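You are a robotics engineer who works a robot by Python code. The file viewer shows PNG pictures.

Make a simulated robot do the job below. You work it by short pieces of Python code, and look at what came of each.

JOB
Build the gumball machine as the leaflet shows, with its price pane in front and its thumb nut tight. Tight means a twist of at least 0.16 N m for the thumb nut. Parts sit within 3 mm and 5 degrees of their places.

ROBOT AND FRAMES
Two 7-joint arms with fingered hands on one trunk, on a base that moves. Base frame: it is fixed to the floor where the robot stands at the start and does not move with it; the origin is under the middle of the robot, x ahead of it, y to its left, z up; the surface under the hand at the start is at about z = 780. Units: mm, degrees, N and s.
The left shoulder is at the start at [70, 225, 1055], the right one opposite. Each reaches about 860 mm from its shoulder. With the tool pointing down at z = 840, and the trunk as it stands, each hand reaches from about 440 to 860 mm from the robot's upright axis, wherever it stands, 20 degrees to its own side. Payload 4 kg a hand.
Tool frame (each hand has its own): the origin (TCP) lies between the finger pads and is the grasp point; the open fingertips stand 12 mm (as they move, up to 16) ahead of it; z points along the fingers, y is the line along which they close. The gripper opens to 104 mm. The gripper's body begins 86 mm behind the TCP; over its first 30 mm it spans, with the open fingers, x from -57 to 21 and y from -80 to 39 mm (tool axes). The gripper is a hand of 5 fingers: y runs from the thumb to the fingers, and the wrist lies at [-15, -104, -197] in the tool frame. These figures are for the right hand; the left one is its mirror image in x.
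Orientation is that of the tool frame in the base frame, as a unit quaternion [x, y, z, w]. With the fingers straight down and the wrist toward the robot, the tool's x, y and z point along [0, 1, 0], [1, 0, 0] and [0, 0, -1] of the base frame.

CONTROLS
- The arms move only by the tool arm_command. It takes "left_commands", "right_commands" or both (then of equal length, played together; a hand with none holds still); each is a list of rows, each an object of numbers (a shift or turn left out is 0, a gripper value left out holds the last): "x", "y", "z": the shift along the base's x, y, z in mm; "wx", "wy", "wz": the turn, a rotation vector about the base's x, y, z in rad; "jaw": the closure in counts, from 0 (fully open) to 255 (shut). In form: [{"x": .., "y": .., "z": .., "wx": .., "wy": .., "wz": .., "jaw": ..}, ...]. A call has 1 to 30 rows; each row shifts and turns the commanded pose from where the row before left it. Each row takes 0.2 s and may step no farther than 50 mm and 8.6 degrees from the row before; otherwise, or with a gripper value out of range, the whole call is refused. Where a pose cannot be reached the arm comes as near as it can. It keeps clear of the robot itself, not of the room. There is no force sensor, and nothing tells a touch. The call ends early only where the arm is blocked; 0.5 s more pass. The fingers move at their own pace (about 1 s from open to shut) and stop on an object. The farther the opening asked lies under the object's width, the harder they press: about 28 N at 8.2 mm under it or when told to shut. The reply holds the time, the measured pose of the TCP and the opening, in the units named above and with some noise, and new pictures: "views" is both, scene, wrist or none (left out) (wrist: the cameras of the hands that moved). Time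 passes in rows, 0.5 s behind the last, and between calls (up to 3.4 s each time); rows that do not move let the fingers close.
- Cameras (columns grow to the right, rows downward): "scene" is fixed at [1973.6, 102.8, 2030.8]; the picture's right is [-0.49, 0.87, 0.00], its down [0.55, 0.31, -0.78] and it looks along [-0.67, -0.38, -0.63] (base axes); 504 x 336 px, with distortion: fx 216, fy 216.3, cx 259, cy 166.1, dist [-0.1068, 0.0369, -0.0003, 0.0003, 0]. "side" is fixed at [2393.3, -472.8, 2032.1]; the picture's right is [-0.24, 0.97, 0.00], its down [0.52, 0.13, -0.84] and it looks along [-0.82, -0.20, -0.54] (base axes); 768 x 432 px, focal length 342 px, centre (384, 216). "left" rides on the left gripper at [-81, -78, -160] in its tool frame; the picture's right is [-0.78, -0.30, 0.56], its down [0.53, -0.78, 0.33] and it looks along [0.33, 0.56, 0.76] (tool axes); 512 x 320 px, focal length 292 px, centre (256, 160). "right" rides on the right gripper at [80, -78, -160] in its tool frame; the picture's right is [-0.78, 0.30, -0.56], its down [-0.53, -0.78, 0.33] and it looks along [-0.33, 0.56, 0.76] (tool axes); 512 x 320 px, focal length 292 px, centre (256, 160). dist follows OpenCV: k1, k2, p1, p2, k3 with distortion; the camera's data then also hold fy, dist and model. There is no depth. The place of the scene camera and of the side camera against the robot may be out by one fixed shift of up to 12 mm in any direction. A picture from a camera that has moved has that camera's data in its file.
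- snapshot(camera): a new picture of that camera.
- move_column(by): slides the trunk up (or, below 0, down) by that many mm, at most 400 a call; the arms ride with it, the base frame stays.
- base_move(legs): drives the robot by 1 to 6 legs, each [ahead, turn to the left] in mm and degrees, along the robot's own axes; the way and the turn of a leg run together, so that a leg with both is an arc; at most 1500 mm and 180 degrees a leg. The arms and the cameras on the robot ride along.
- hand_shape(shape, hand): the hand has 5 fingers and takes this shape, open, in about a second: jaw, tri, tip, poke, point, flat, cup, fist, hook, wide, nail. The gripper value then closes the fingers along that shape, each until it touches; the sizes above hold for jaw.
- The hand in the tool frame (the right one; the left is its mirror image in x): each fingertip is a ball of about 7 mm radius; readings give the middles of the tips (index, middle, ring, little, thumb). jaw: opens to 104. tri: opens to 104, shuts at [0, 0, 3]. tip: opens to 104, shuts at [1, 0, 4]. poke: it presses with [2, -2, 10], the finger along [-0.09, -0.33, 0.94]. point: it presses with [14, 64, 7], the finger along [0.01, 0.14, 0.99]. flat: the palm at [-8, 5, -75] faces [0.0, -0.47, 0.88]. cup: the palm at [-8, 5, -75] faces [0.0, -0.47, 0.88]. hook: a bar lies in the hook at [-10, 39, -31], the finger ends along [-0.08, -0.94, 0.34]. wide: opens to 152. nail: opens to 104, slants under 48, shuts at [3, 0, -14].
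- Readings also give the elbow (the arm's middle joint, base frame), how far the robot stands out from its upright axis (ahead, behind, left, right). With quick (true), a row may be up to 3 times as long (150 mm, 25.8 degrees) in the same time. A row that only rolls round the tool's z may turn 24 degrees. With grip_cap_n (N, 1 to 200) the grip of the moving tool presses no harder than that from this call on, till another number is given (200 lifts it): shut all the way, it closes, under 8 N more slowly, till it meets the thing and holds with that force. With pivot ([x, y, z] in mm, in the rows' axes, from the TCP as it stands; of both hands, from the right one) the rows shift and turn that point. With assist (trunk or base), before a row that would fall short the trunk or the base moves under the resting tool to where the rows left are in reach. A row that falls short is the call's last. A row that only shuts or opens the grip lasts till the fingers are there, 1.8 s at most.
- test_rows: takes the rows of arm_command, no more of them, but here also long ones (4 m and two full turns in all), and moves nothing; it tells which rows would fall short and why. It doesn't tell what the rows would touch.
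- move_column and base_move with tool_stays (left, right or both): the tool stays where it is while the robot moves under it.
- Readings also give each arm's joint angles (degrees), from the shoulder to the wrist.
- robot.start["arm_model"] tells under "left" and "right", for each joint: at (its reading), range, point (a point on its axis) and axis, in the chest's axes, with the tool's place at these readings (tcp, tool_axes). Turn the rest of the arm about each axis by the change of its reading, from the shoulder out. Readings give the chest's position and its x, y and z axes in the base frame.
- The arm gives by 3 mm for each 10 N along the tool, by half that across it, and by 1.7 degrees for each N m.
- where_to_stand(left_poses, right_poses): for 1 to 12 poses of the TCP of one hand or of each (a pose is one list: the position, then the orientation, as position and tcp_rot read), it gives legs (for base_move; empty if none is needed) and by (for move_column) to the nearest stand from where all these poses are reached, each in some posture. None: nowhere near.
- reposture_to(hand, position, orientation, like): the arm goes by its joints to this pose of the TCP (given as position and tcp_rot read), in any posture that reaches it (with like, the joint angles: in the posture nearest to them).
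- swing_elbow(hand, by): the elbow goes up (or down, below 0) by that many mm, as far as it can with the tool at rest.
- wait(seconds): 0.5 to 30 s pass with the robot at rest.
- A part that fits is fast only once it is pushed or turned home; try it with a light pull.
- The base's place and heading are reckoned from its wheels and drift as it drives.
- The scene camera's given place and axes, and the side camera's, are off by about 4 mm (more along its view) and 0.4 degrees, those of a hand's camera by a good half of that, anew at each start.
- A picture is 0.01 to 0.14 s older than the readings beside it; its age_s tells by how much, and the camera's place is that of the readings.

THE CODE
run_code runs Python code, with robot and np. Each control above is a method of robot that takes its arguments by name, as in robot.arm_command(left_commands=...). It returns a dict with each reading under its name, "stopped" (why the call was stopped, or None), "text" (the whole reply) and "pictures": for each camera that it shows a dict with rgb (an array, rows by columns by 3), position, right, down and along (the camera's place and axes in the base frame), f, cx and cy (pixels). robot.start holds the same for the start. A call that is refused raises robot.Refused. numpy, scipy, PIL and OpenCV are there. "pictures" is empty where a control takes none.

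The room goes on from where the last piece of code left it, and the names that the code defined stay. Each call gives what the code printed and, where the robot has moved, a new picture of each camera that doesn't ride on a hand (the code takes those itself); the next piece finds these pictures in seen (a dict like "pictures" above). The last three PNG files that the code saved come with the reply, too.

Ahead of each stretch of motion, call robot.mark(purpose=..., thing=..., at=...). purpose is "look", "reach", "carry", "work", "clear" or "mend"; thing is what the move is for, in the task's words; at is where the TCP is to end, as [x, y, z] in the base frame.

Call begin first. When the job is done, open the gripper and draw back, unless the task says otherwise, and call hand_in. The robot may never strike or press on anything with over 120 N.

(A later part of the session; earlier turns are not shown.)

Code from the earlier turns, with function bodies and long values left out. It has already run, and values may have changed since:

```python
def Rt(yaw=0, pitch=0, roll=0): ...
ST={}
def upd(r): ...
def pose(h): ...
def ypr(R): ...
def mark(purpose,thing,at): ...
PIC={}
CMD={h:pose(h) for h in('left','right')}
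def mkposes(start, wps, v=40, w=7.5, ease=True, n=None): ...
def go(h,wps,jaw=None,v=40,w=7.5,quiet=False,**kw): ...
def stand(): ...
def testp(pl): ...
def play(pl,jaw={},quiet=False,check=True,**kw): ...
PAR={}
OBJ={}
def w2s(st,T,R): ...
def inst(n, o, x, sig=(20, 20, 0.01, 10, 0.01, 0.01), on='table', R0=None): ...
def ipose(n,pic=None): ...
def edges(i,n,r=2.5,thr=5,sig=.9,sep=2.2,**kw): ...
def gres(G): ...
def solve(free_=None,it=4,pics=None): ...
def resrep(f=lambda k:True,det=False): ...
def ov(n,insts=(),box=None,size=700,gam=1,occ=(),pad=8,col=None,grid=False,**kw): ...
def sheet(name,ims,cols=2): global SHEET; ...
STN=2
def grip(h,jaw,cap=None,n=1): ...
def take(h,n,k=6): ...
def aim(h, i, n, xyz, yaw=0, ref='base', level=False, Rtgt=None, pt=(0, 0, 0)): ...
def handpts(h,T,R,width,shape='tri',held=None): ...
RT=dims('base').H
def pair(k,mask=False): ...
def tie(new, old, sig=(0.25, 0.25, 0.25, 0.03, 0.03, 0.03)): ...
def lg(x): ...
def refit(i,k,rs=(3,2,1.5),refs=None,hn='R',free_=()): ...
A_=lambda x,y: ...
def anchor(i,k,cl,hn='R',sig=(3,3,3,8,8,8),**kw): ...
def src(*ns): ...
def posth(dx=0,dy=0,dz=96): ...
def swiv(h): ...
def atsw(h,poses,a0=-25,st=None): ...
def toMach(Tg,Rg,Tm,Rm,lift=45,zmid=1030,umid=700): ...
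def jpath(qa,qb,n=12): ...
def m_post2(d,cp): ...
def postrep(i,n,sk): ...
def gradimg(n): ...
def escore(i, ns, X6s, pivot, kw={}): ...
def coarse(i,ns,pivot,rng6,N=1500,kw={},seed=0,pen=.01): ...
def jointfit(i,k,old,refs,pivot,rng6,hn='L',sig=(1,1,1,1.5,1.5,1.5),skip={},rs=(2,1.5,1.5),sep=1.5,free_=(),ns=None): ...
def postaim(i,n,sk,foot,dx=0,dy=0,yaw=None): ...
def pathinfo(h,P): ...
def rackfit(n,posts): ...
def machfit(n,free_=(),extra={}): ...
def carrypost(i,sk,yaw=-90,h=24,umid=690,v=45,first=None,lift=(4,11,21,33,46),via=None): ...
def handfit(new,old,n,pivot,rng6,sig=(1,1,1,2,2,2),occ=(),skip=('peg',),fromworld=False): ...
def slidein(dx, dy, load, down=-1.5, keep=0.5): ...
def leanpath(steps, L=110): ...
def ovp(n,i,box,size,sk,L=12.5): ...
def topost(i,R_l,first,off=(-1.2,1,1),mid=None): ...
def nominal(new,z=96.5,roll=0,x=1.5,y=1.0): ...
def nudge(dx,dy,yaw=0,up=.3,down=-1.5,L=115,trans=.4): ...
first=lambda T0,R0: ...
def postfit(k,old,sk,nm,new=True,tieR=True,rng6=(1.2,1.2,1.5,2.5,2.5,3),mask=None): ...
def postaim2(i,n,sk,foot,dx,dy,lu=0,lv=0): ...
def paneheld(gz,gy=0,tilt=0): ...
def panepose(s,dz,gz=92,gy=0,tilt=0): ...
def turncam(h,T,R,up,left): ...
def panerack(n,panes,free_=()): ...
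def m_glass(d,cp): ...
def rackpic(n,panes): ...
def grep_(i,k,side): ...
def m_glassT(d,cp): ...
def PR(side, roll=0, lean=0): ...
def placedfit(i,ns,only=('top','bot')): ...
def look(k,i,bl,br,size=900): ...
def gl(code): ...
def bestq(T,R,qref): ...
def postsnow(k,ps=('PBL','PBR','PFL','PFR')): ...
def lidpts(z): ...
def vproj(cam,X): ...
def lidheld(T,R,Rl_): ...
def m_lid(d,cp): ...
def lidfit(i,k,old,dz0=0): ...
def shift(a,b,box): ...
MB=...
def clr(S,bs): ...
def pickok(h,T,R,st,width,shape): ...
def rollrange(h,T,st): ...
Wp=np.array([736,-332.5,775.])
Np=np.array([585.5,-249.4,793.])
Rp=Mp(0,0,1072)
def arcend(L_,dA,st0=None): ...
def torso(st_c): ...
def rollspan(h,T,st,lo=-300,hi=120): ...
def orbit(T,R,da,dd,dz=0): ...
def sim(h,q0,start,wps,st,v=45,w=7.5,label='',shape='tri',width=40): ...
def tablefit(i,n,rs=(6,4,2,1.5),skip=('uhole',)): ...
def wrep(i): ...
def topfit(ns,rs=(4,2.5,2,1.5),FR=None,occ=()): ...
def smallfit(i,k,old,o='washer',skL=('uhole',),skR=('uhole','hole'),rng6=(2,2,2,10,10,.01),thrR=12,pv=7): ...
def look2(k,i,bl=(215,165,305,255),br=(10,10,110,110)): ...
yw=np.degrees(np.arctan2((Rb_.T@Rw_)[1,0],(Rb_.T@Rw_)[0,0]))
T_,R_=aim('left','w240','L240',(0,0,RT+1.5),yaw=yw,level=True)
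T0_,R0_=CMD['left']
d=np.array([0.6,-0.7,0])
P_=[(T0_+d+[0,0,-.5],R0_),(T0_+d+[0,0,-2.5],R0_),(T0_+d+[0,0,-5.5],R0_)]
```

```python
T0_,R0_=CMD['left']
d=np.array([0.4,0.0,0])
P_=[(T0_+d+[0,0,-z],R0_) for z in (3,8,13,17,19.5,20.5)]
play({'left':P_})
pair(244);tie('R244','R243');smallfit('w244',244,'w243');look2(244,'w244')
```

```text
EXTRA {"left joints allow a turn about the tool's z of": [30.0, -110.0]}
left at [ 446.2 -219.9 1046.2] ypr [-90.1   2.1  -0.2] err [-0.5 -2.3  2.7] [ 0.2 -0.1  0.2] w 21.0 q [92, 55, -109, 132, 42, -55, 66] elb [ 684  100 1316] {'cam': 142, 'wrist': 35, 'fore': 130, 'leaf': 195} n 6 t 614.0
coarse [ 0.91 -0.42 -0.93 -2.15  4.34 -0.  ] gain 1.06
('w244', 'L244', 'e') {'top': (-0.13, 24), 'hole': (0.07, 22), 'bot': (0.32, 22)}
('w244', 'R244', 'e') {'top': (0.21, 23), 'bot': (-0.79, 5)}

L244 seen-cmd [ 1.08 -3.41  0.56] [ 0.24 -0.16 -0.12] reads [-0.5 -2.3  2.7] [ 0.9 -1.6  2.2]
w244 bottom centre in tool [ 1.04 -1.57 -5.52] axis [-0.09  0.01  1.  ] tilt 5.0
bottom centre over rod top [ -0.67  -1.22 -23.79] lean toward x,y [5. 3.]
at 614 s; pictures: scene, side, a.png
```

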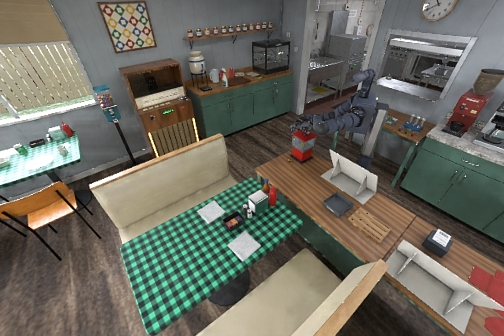

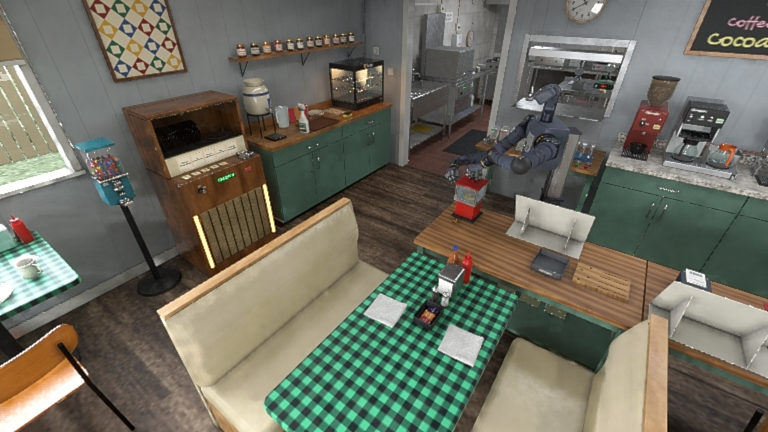

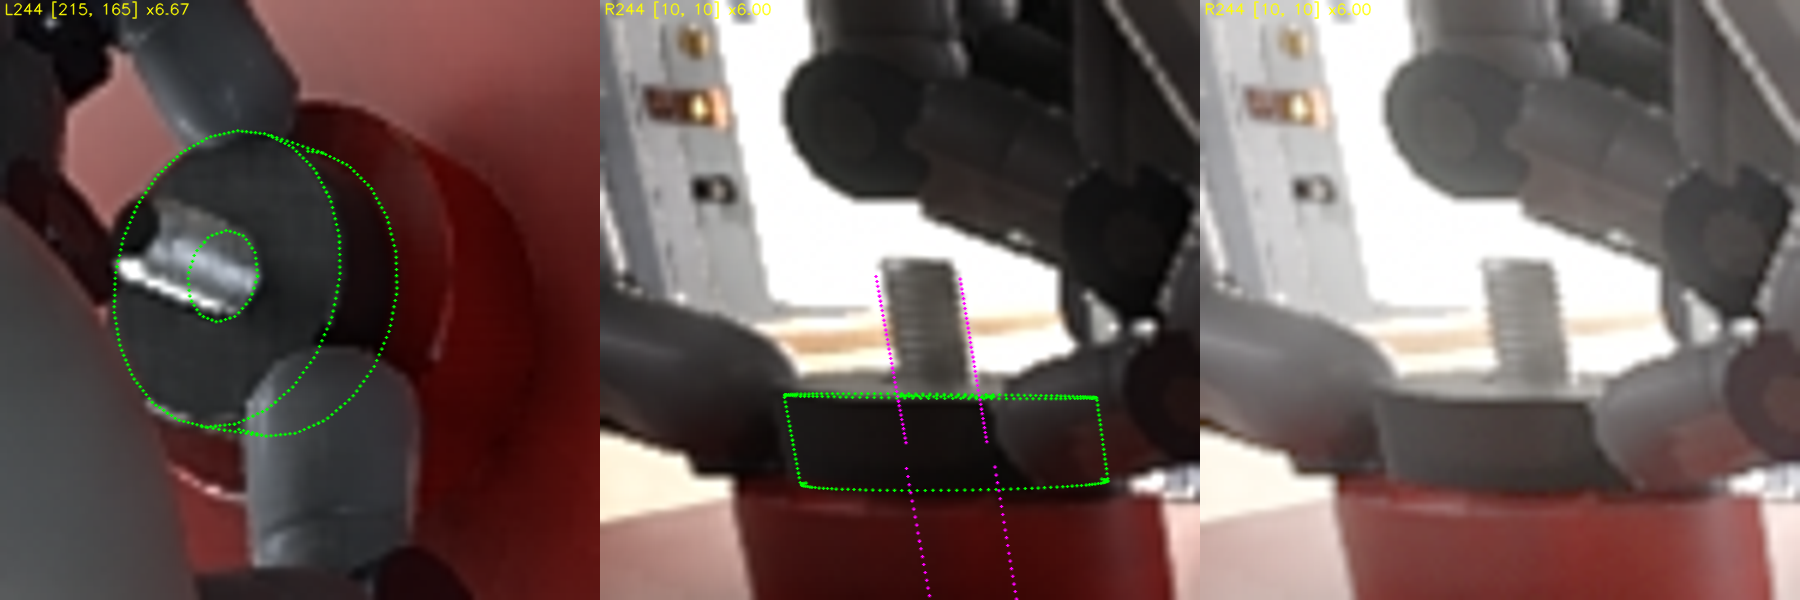

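```python
for k in range(234,245):
    n='L%d'%k
    if n in PIC: print(n,PIC[n].get('shape'),PIC[n]['tips'][0],PIC[n]['tips'][4],PIC[n].get('w'),PIC[n]['cmd'][0].round(1))
print([k for k in PIC['L244'].keys()])
print(Rp,Np,Wp)
print(OBJ['nut']);print(OBJ['washer'])
print(ipose('nut0','L240')[0], PAR['st_14']['x'])
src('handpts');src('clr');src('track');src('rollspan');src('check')
```

```text
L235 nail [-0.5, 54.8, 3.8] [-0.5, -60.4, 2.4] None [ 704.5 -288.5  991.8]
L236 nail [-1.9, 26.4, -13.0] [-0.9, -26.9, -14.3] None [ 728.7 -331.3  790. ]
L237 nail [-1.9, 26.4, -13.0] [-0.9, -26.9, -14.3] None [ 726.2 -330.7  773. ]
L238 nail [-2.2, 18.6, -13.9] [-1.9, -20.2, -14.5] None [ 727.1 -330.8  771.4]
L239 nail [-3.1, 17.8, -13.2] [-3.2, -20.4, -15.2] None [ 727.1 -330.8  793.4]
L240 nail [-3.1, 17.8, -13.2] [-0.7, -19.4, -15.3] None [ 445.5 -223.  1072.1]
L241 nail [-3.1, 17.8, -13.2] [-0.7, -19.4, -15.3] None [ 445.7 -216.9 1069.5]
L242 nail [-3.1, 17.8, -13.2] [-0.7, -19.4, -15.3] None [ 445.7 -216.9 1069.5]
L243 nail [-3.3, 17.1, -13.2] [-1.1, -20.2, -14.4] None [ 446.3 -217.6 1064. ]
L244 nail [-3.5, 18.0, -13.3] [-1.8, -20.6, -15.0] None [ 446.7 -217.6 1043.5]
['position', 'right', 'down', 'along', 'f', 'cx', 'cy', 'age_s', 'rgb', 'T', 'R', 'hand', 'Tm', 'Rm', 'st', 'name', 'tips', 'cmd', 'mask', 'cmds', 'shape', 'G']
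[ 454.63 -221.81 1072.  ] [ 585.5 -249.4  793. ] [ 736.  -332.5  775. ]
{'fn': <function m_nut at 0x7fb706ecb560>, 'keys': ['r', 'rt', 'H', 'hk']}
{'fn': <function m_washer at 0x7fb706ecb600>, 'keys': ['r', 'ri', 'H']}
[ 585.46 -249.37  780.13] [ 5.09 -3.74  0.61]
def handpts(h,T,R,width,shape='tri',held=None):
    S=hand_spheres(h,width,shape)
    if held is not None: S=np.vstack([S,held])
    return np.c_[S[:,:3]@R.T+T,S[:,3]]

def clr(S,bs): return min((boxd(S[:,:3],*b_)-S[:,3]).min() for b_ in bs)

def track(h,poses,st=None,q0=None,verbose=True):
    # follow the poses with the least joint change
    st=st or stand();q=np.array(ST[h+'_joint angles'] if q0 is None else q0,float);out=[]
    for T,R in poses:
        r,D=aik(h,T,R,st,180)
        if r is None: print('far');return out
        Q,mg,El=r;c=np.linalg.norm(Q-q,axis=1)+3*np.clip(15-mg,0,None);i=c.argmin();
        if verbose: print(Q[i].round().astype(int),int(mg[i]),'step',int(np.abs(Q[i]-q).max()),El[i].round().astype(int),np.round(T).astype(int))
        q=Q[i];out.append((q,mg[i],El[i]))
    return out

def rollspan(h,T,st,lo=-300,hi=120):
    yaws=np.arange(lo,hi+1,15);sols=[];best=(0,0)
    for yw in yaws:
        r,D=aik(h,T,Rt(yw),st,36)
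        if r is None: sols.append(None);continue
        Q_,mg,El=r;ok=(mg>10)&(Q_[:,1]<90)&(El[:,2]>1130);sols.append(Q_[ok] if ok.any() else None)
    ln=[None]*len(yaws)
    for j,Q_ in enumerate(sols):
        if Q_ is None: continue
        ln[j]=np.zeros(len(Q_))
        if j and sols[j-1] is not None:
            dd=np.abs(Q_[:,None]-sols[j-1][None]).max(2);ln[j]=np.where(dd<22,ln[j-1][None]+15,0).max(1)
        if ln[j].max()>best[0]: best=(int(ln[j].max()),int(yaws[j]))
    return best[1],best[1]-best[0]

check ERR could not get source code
at 614 s; pictures: none, as the robot has not moved
```

```python
q0=np.array(ST['left_joint angles']);T0_,R0_=CMD['left']
w1=[(T0_+[0,0,25],R0_),(Rp+[-2,0,25],Rt(-92)),(Rp+[140,-10,25],Rt(-125)),(np.array([620,-245,960.]),Rt(-135))]
q1,p1=sim('left',q0,CMD['left'],w1,stand(),label='out',shape='nail',width=40)
print('open clr',clr(handpts('left',*p1,104,'tri'),MB[::2]))
q2,p2=sim('left',q1,p1,[(Np+[6,0,60],Rt(-135)),(Np,Rt(-135))],stand(),label='down',shape='tri',width=46)
P_=mkposes(CMD['left'],w1,45,7.5)
for p in P_: print(p[0].round(),ypr(p[1]).round(), round(clr(handpts('left',*p,40,'nail'),MB[::2])))
print(testp({'left':P_}))
for n,p in PIC.items():
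    if p.get('hand')=='left' and p.get('shape')=='tri' and 'tips' in p: print(n,p['tips'][0],p['tips'][1],p['tips'][4])
print(MB)
```

```text
out n 10 end [72, 57, -92, 82, 117, -50, -63] min mg 10 max step 24 elb z 1253 1336 arm clr 154 hand clr 20
open clr 30.70667537242599
down n 5 end [54, 43, -91, 63, 121, -39, -79] min mg 43 max step 6 elb z 1165 1242 arm clr 74 hand clr 16
[ 447. -218. 1066.] [-90.   2.  -0.] 20
[ 456. -223. 1097.] [-94.  -0.   0.] 52
[ 484. -225. 1097.] [-101.   -0.    0.] 52
[ 524. -227. 1097.] [-109.   -0.    0.] 52
[ 563. -229. 1097.] [-116.   -0.    0.] 53
[ 591. -231. 1097.] [-123.   -0.    0.] 63
[ 609. -236. 1069.] [-129.   -0.    0.] 56
[ 616. -240. 1026.] [-132.   -0.    0.] 47
[ 620. -243.  982.] [-134.   -0.    0.] 45
[ 620. -245.  960.] [-135.   -0.    0.] 45
True
L105 [-8.6, 58.1, 3.7] [9.1, 58.3, 3.8] [0.3, -59.2, 2.3]
L112 [-8.9, 16.4, 3.9] [9.4, 17.9, 4.6] [0.5, -15.7, 3.1]
L113 [-8.9, 16.4, 3.9] [9.4, 17.9, 4.6] [0.5, -15.7, 3.1]
L114 [-9.2, 7.5, 3.7] [9.0, 8.1, 3.9] [0.7, -5.8, 3.1]
L183 [-8.1, 56.4, 3.8] [8.7, 51.7, 5.6] [-0.2, -58.6, 2.0]
L187 [-7.1, 4.2, 3.7] [8.1, 5.9, 3.8] [0.5, -7.5, 2.1]
L188 [-7.1, 4.2, 3.7] [7.0, 5.9, 4.8] [0.5, -7.5, 2.1]
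L189 [-7.1, 4.2, 3.7] [7.0, 5.9, 4.8] [0.5, -7.5, 2.1]
L190 [-8.8, 3.9, 3.4] [7.0, 5.9, 4.8] [0.5, -7.5, 2.1]
L191 [-8.8, 3.9, 3.4] [7.5, 5.8, 2.5] [0.5, -7.5, 2.1]
L196 [-9.2, 3.7, 2.6] [9.5, 3.3, 4.5] [0.0, -9.1, 1.7]
L197 [-9.2, 3.7, 2.6] [7.1, 2.9, 4.2] [0.0, -9.1, 1.7]
L198 [-9.2, 3.7, 2.6] [9.3, 3.2, 3.5] [0.2, -9.6, 1.9]
L199 [-9.2, 2.8, 2.7] [9.3, 3.2, 3.5] [0.2, -9.6, 1.9]
L200 [-9.5, 18.3, 4.2] [8.6, 18.0, 3.7] [-0.4, -19.5, 3.1]
L203 [-7.8, 3.3, 4.1] [8.0, 3.3, 2.4] [0.0, -6.8, 1.4]
L204 [-7.8, 3.3, 4.1] [8.0, 3.3, 2.4] [0.0, -6.8, 1.4]
L205 [-6.5, 4.3, 4.2] [8.0, 3.3, 2.4] [0.8, -8.4, 1.0]
L206 [-7.1, 2.8, 3.3] [9.9, 3.2, 2.5] [1.3, -9.3, 2.4]
L207 [-8.5, 17.7, 4.1] [8.6, 18.0, 4.9] [-0.3, -19.4, 3.0]
L210 [-9.3, 5.1, 4.2] [7.7, 6.0, 2.0] [-1.2, -6.4, 3.5]
L211 [-9.3, 5.1, 4.2] [7.7, 6.0, 2.0] [-1.2, -6.4, 3.5]
L212 [-9.3, 5.1, 4.2] [7.7, 6.0, 2.0] [-1.2, -6.4, 3.5]
L213 [-7.4, 6.5, 3.4] [7.7, 6.0, 2.0] [-1.2, -6.4, 3.5]
L215 [-8.1, 38.9, 3.9] [8.5, 39.9, 4.8] [0.3, -40.4, 3.1]
L221 [-9.5, 21.4, 4.4] [9.7, 22.2, 4.2] [0.1, -23.8, 3.1]
L222 [-9.5, 21.4, 4.4] [9.7, 22.2, 4.2] [0.1, -23.8, 3.1]
L223 [-9.5, 21.4, 4.4] [9.7, 22.2, 4.2] [0.1, -23.8, 3.1]
L224 [-9.5, 21.4, 4.4] [9.7, 22.2, 4.2] [-0.9, -24.4, 2.9]
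L225 [-9.5, 21.4, 4.4] [9.7, 22.2, 4.2] [-0.9, -24.4, 2.9]
L226 [-8.2, 21.2, 3.9] [9.7, 22.2, 4.2] [-0.9, -24.4, 2.9]
L227 [-7.9, 20.6, 3.8] [9.7, 22.2, 4.2] [-0.9, -24.4, 2.9]
L228 [-7.9, 20.6, 3.8] [9.7, 22.2, 4.2] [-0.8, -24.4, 3.3]
L229 [-7.9, 20.6, 3.8] [9.7, 22.2, 4.2] [-0.8, -24.4, 3.3]
L230 [-7.9, 20.6, 3.8] [9.7, 22.2, 4.2] [1.3, -24.1, 2.9]
L231 [-7.9, 20.6, 3.8] [9.7, 22.2, 4.2] [1.3, -24.1, 2.9]
L232 [-7.9, 20.6, 3.8] [9.7, 22.2, 4.2] [-0.1, -24.0, 3.4]
L233 [-7.9, 20.6, 3.8] [9.7, 22.2, 4.2] [-0.1, -24.0, 3.4]
[(array([ 454.63, -221.81,  780.  ]), array([[ 1.  ,  0.03,  0.  ],
       [-0.03,  1.  ,  0.  ],
       [ 0.  ,  0.  ,  1.  ]]), (-81, 81, -81, 81, 136, 254)), (array([ 454.63, -221.81,  780.  ]), array([[ 1.  ,  0.03,  0.  ],
       [-0.03,  1.  ,  0.  ],
       [ 0.  ,  0.  ,  1.  ]]), (-21, 21, -21, 21, 254, 295)), (array([ 454.63, -221.81,  780.  ]), array([[ 1.  ,  0.03,  0.  ],
       [-0.03,  1.  ,  0.  ],
       [ 0.  ,  0.  ,  1.  ]]), (-100, 70, -72, 72, 0, 136))]
at 614 s; pictures: scene, side
```

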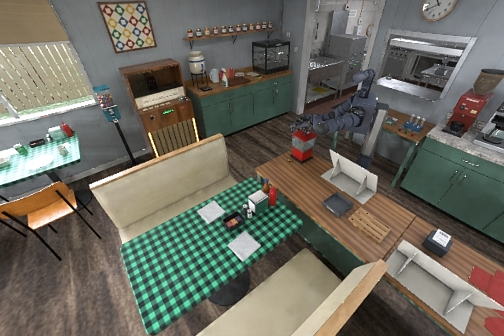

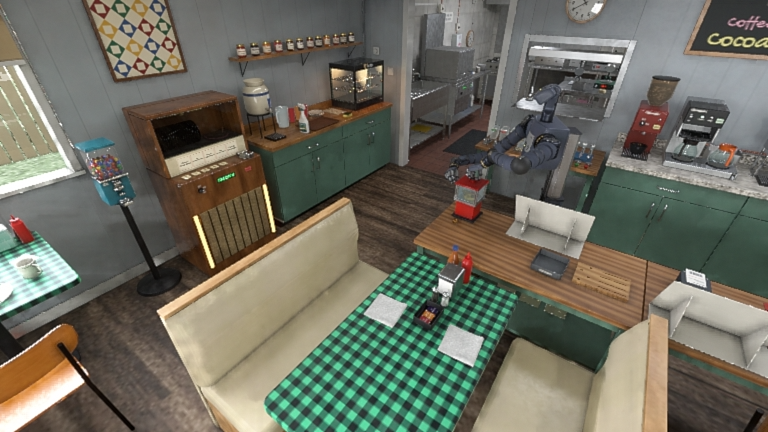

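```python
mark('clear','washer',Rp+[-2,0,25])
grip('left',157)
assert ST['left_gripper_width']>33
play({'left':P_[:2]},quiet=True,check=False) if False else None
mark('reach','thumb nut',Np)
play({'left':P_})
upd(robot.hand_shape(shape='tri',hand='left'));print(ST['left_shape'],ST['left_gripper_width'],ST['left_fingertips'])
pair(245);tie('R245','R244')
sheet('a.png',[ov('L245',['nut0','base'],size=900),ov('R245',[],box=(10,10,110,110),size=600,gam=.6)],cols=2)
```

```text
left w 41.2 [[-1.2, 27.1, -14.4], [8.7, -4.2, -46.6], [25.1, -6.3, -56.9], [37.4, -7.6, -63.1], [-1.4, -27.7, -15.4]] t 615.5 None {}
EXTRA {"left joints allow a turn about the tool's z of": [120.0, -20.0]}
left at [ 619.8 -244.8  959.3] ypr [-134.8   -0.1   -0.3] err [-0.2  0.2 -0.7] [0.3 0.2 0.2] w 41.3 q [80, 56, -103, 82, 123, -46, -66] elb [ 681  103 1275] {'cam': 166, 'wrist': 161, 'fore': 209, 'leaf': 237} n 10 t 618.1
tri 99.9 [[-7.8, 55.3, 3.7], [10.0, 53.5, 4.8], [25.1, -7.5, -54.3], [37.3, -8.7, -62.1], [-2.0, -58.5, 1.8]]
at 619 s; pictures: scene, side, a.png
```

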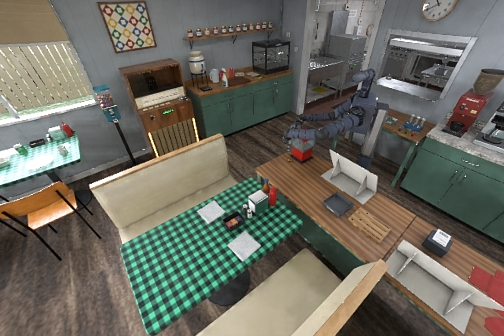

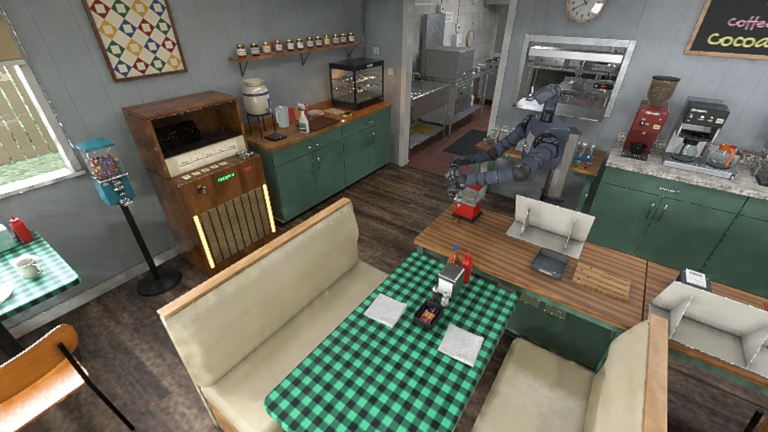

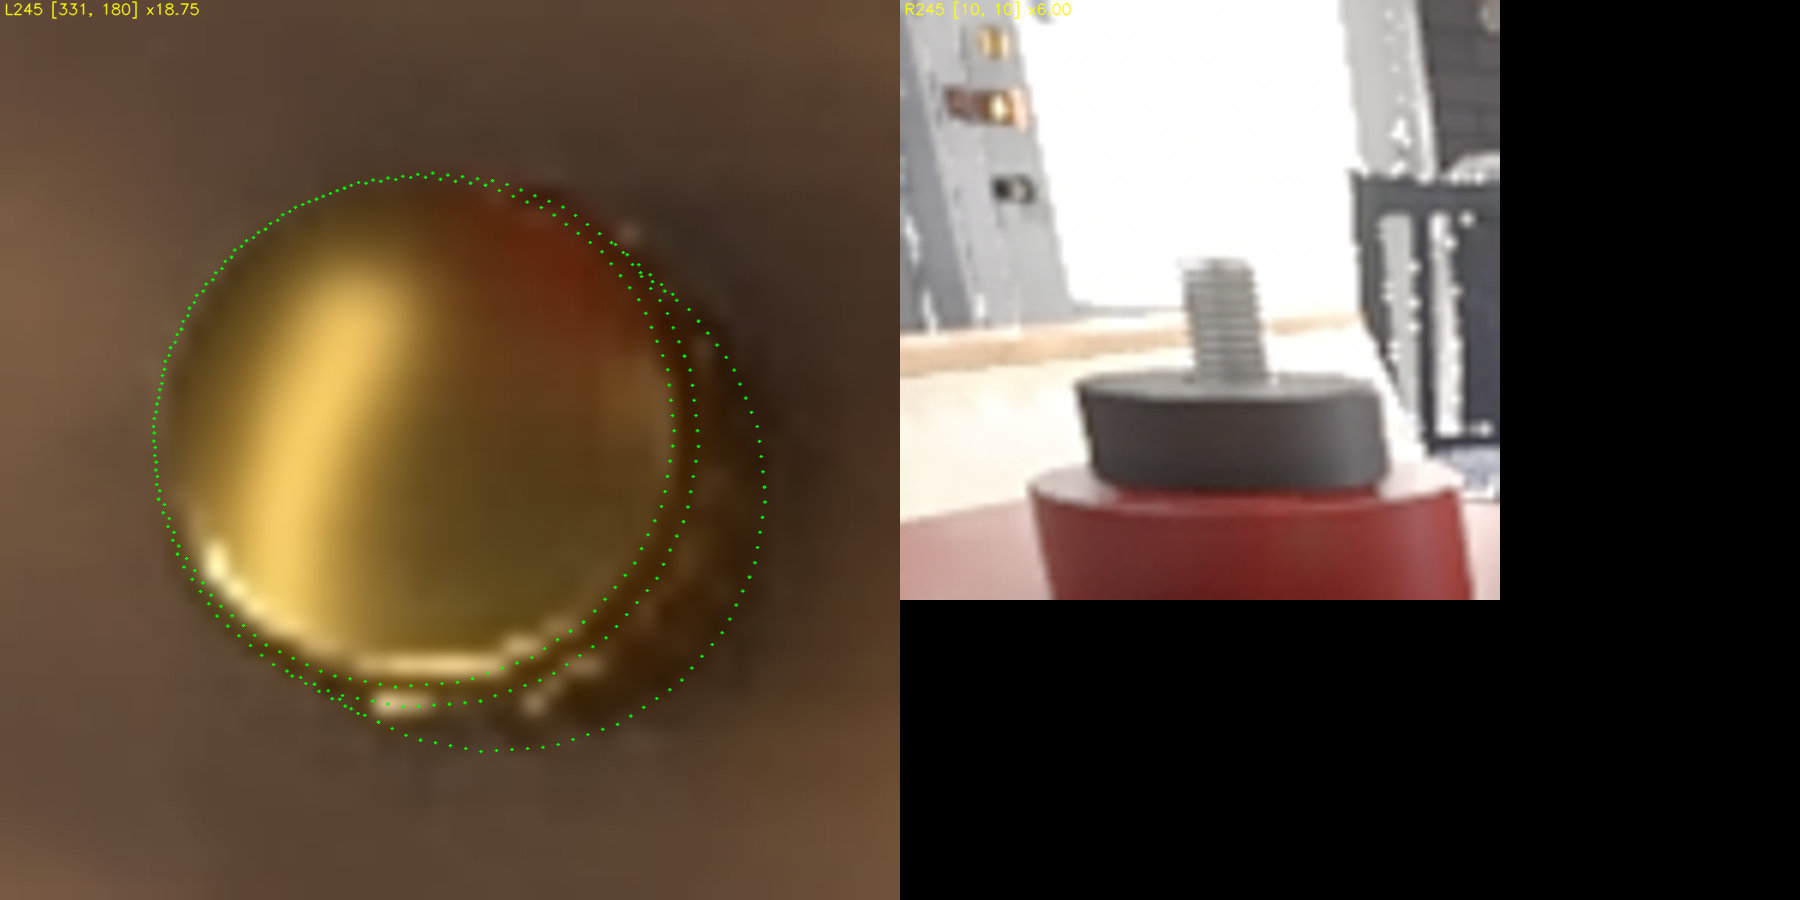

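```python
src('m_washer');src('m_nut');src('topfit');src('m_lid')
print({k:PAR[k]['x'] for k in PAR if 'washer' in k or 'nut' in k or k.startswith('lid') or k=='p_lidM'})
sheet('a.png',[ov('R245',[],box=(25,45,115,105),size=900,gam=.6),ov('R240',[],box=(25,45,115,105),size=900,gam=.6),ov('R245',['lidM'],box=(25,45,115,105),size=900,gam=.6),ov('R244',[],box=(25,45,115,105),size=900,gam=.6)],cols=2)
```

```text
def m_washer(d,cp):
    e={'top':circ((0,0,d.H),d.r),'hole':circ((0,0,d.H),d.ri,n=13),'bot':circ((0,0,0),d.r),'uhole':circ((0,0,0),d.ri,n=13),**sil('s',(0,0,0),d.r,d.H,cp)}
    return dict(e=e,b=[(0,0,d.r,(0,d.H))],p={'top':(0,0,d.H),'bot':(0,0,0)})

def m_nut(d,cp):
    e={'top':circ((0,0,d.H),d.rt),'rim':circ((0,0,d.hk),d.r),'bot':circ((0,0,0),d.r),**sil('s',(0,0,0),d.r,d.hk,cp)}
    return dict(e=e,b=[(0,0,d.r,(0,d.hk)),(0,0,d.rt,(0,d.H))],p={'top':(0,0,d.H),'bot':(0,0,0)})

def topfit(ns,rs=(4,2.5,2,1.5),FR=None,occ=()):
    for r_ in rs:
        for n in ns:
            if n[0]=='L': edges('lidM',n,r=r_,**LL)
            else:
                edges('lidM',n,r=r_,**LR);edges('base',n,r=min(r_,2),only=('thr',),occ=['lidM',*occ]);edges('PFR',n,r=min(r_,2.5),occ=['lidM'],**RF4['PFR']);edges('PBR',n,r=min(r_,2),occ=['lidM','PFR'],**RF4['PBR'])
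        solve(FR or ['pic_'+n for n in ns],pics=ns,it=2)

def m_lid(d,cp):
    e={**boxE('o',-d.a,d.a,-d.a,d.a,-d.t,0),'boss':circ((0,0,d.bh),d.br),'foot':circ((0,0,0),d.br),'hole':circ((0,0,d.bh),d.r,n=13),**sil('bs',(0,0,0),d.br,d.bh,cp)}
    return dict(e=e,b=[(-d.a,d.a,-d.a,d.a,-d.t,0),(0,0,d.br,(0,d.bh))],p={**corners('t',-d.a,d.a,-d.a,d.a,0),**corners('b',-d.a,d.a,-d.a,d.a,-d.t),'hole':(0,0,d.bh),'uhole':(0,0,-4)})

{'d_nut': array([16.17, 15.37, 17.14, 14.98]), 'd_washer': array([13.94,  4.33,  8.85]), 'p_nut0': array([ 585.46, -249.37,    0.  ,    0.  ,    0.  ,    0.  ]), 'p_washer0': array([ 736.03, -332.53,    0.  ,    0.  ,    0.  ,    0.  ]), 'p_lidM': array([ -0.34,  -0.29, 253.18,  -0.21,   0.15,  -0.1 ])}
at 619 s; pictures: a.png
```

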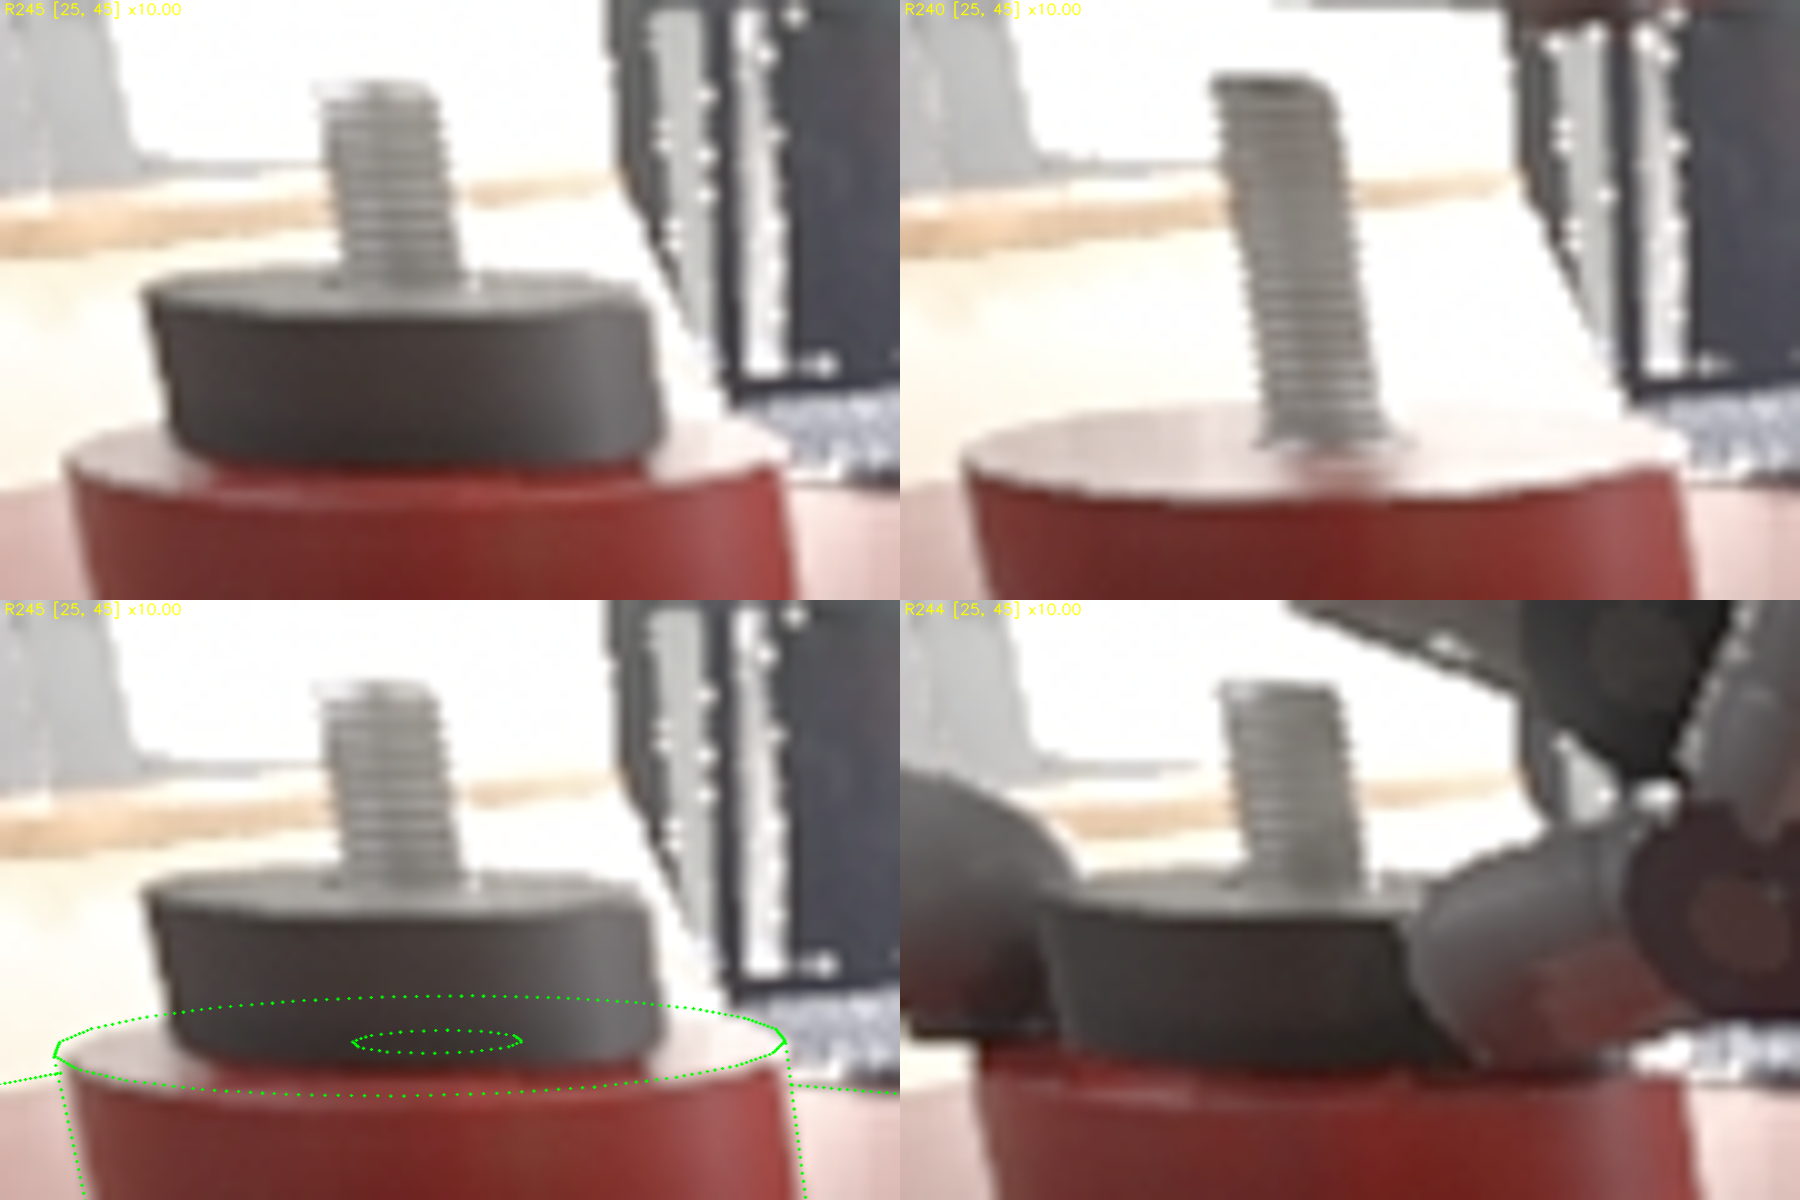

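```python
for o in ('base','lid','deck','bar'):
    if o in OBJ: print(o,dict(zip(OBJ[o]['keys'],PAR['d_'+o]['x'].round(2))))
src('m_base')
topfit(['R245'],rs=(2,1.5))
inst('washM','washer',[0,0,270.8,0,0,0],(1,1,2,.01,.5,.5),on='base')
for r_ in (2,1.5,1.5):
    edges('washM','R245',r=r_,sep=1.0,skip=('uhole','hole'),thr=8);solve(['p_washM'],pics=['R245'],it=2)
resrep(lambda q:q[0]=='washM',det=True);print(PAR['p_washM']['x'])
sheet('a.png',[ov('R245',['washM','base','lidM'],box=(25,45,115,105),size=1350,gam=.6)],cols=1)
```

```text
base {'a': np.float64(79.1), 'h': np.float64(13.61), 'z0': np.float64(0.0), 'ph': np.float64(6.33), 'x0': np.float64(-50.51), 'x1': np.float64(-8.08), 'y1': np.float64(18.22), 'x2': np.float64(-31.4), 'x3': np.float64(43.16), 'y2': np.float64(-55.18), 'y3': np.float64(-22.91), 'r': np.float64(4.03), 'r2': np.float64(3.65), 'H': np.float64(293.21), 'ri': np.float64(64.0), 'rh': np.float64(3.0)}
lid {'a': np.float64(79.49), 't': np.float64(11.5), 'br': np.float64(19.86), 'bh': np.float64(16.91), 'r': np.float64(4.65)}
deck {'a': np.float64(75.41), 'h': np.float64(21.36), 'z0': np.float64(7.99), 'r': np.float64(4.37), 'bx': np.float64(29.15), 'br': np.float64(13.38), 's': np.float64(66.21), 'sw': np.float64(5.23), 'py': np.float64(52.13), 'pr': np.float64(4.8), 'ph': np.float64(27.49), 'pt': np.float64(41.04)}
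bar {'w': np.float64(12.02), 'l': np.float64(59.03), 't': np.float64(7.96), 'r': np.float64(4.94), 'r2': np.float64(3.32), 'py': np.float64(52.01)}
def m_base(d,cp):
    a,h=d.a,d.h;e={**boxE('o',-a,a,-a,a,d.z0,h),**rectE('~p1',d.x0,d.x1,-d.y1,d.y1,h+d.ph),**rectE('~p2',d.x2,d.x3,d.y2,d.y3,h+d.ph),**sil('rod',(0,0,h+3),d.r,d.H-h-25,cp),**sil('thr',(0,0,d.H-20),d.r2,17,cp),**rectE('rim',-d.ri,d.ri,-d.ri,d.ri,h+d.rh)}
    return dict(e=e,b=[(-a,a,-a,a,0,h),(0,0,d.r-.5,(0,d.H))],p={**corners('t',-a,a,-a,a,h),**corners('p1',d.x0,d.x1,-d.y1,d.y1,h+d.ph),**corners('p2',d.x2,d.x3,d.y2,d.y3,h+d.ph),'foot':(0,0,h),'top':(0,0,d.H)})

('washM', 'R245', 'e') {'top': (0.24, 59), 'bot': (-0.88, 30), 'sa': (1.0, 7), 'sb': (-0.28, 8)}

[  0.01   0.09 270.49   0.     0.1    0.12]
at 619 s; pictures: a.png
```

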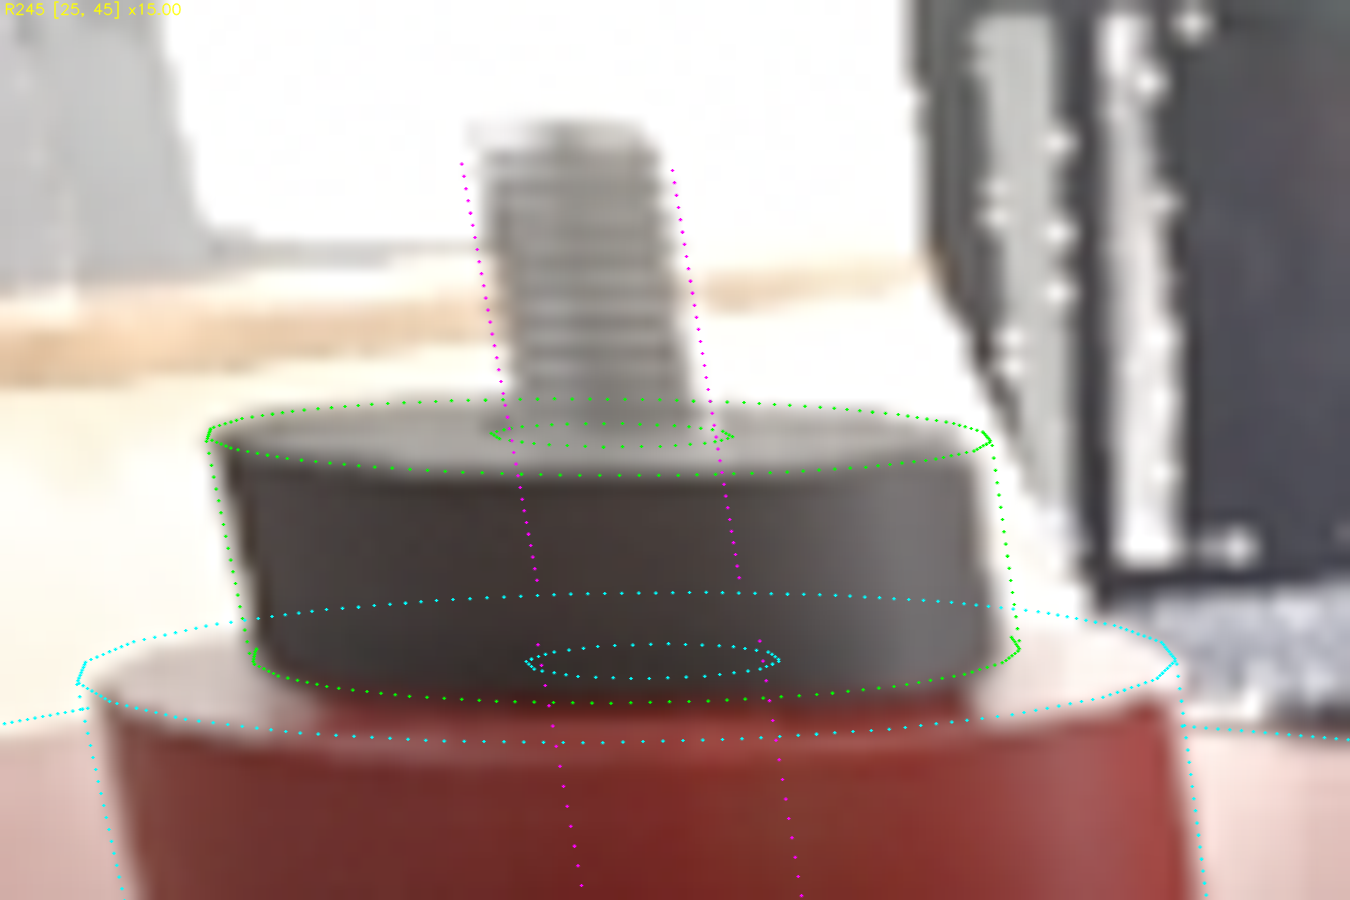

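```python
tablefit('nut0','L245',rs=(4,2.5,1.5),skip=())
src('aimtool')
Tg,Rg=w2s(STN,Np,Rt(-135));print(Tg,ypr(Rg))
q0=np.array(ST['left_joint angles'])
q2,p2=sim('left',q0,CMD['left'],[(Np+[6,0,60],Rt(-135)),(Np,Rt(-135))],stand(),label='down',shape='tri',width=46)
print(Rt(-135).round(2))
sheet('a.png',[ov('L245',['nut0','base','lidM'],box=(0,0,512,320),size=1536)],cols=1)
```

```text
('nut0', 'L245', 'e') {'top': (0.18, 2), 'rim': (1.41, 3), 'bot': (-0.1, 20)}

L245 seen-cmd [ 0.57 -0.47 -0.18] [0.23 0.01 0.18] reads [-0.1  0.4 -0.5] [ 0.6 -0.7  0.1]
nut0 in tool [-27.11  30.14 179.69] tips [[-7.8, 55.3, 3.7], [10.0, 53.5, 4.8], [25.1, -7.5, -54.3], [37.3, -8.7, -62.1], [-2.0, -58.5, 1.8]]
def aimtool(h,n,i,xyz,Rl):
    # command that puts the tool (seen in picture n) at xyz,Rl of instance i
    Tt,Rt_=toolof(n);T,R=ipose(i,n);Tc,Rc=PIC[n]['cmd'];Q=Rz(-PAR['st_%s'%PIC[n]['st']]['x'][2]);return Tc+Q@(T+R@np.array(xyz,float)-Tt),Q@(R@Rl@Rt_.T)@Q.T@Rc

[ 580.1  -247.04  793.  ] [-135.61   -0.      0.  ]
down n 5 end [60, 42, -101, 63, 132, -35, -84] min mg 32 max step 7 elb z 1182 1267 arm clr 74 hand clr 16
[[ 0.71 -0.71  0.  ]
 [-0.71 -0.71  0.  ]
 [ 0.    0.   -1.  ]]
at 619 s; pictures: a.png
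```

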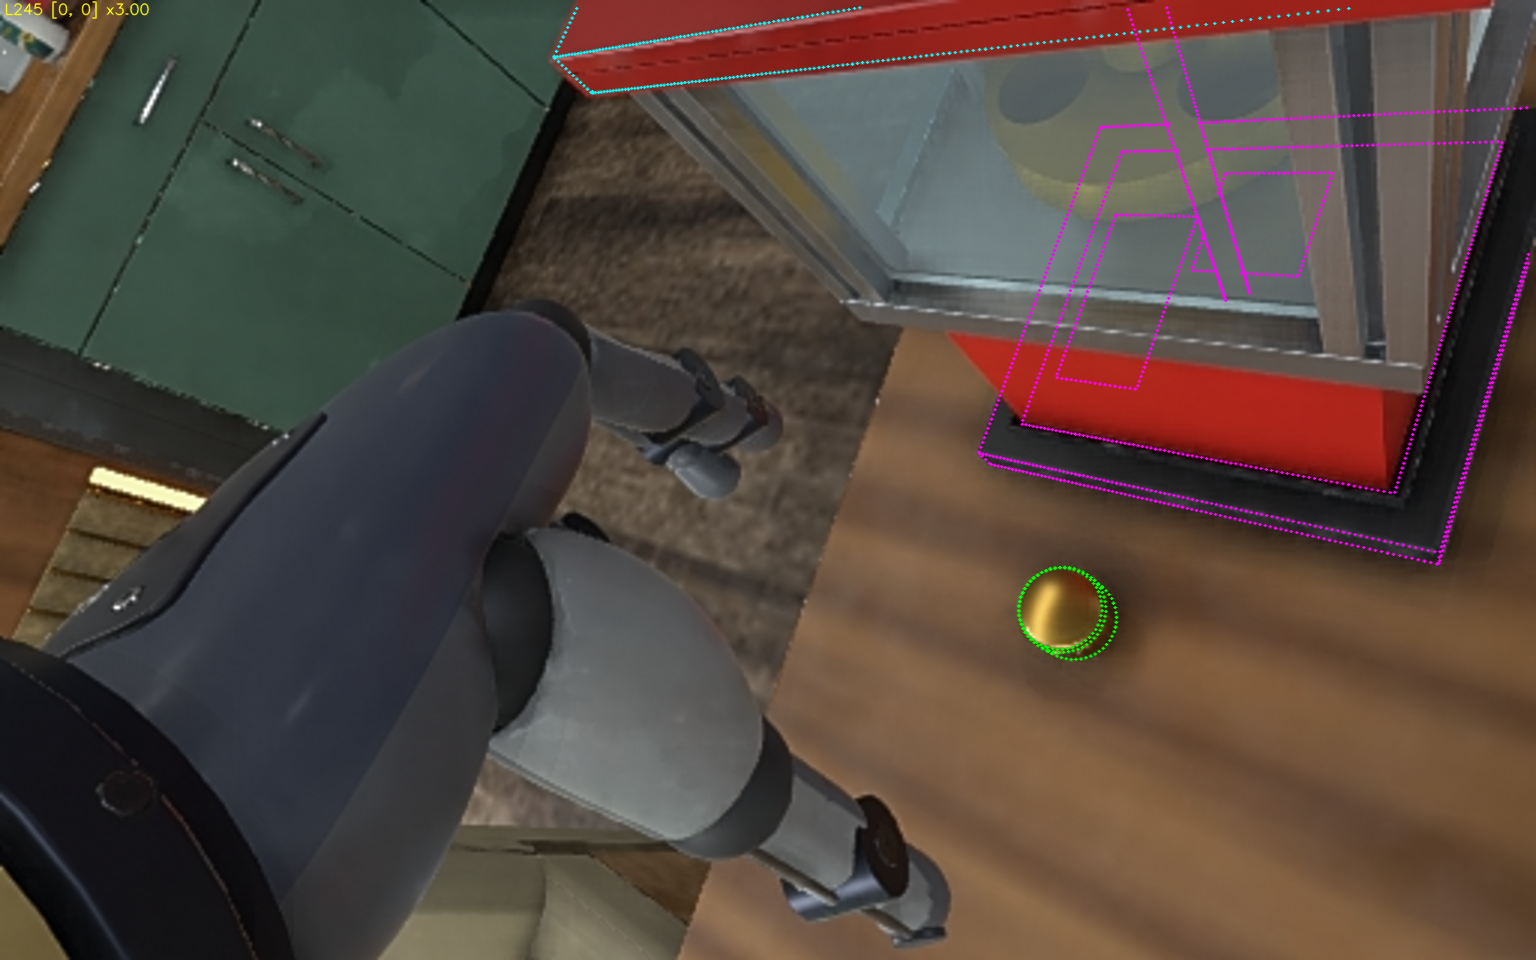

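```python
Tg,Rg=w2s(STN,Np+[0,0,0.5],Rt(-134.4))
Tg=Tg+Rg@np.array([0,-0.3,0])
mark('reach','thumb nut',Tg)
P_=mkposes(CMD['left'],[(Tg+[6,0,60],Rg),(Tg+[0,0,18],Rg),(Tg,Rg)],35,7.5)
for p in P_: print(p[0].round(1))
play({'left':P_},{'left':138})
take('left','L246');PIC['L246']['shape']='tri'
tablefit('nut0','L246',rs=(5,3,1.5),skip=())
sheet('a.png',[ov('L246',['nut0'],box=(200,130,330,260),size=800),ov('L246',['nut0','base','lidM'],box=(0,0,512,320),size=1000)],cols=2)
```

```text
[ 613.2 -245.5  944.2]
[ 601.3 -246.2  911.8]
[ 591.8 -246.7  878.7]
[ 584.6 -246.8  844.9]
[ 580.3 -246.8  810.7]
[ 580.3 -246.8  793.5]
EXTRA {"left joints allow a turn about the tool's z of": [60.0, -30.0]}
left at [ 577.8 -248.8  792.9] ypr [-134.8   -0.1   -0.3] err [-2.5 -2.  -0.6] [0.3 0.2 0.2] w 47.1 q [59, 42, -100, 65, 128, -35, -80] elb [ 642   60 1179] {'cam': 124, 'wrist': 119, 'fore': 158, 'leaf': 148} n 6 t 620.7
('nut0', 'L246', 'e') {'top': (0.29, 56), 'rim': (-0.3, 29), 'bot': (0.32, 22), 'sa': (0.09, 1), 'sb': (0.07, 1)}

L246 seen-cmd [-0.78 -2.99  0.67] [0.22 0.08 0.16] reads [-2.5 -2.  -0.6] [-0.6 -2.8 -0.3]
nut0 in tool [-1.56 -2.34 14.06] tips [[-7.9, 29.0, 3.9], [8.0, 30.0, 4.3], [24.9, -6.8, -55.6], [35.9, -8.1, -62.2], [0.5, -32.1, 2.9]]
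at 621 s; pictures: scene, side, a.png
```

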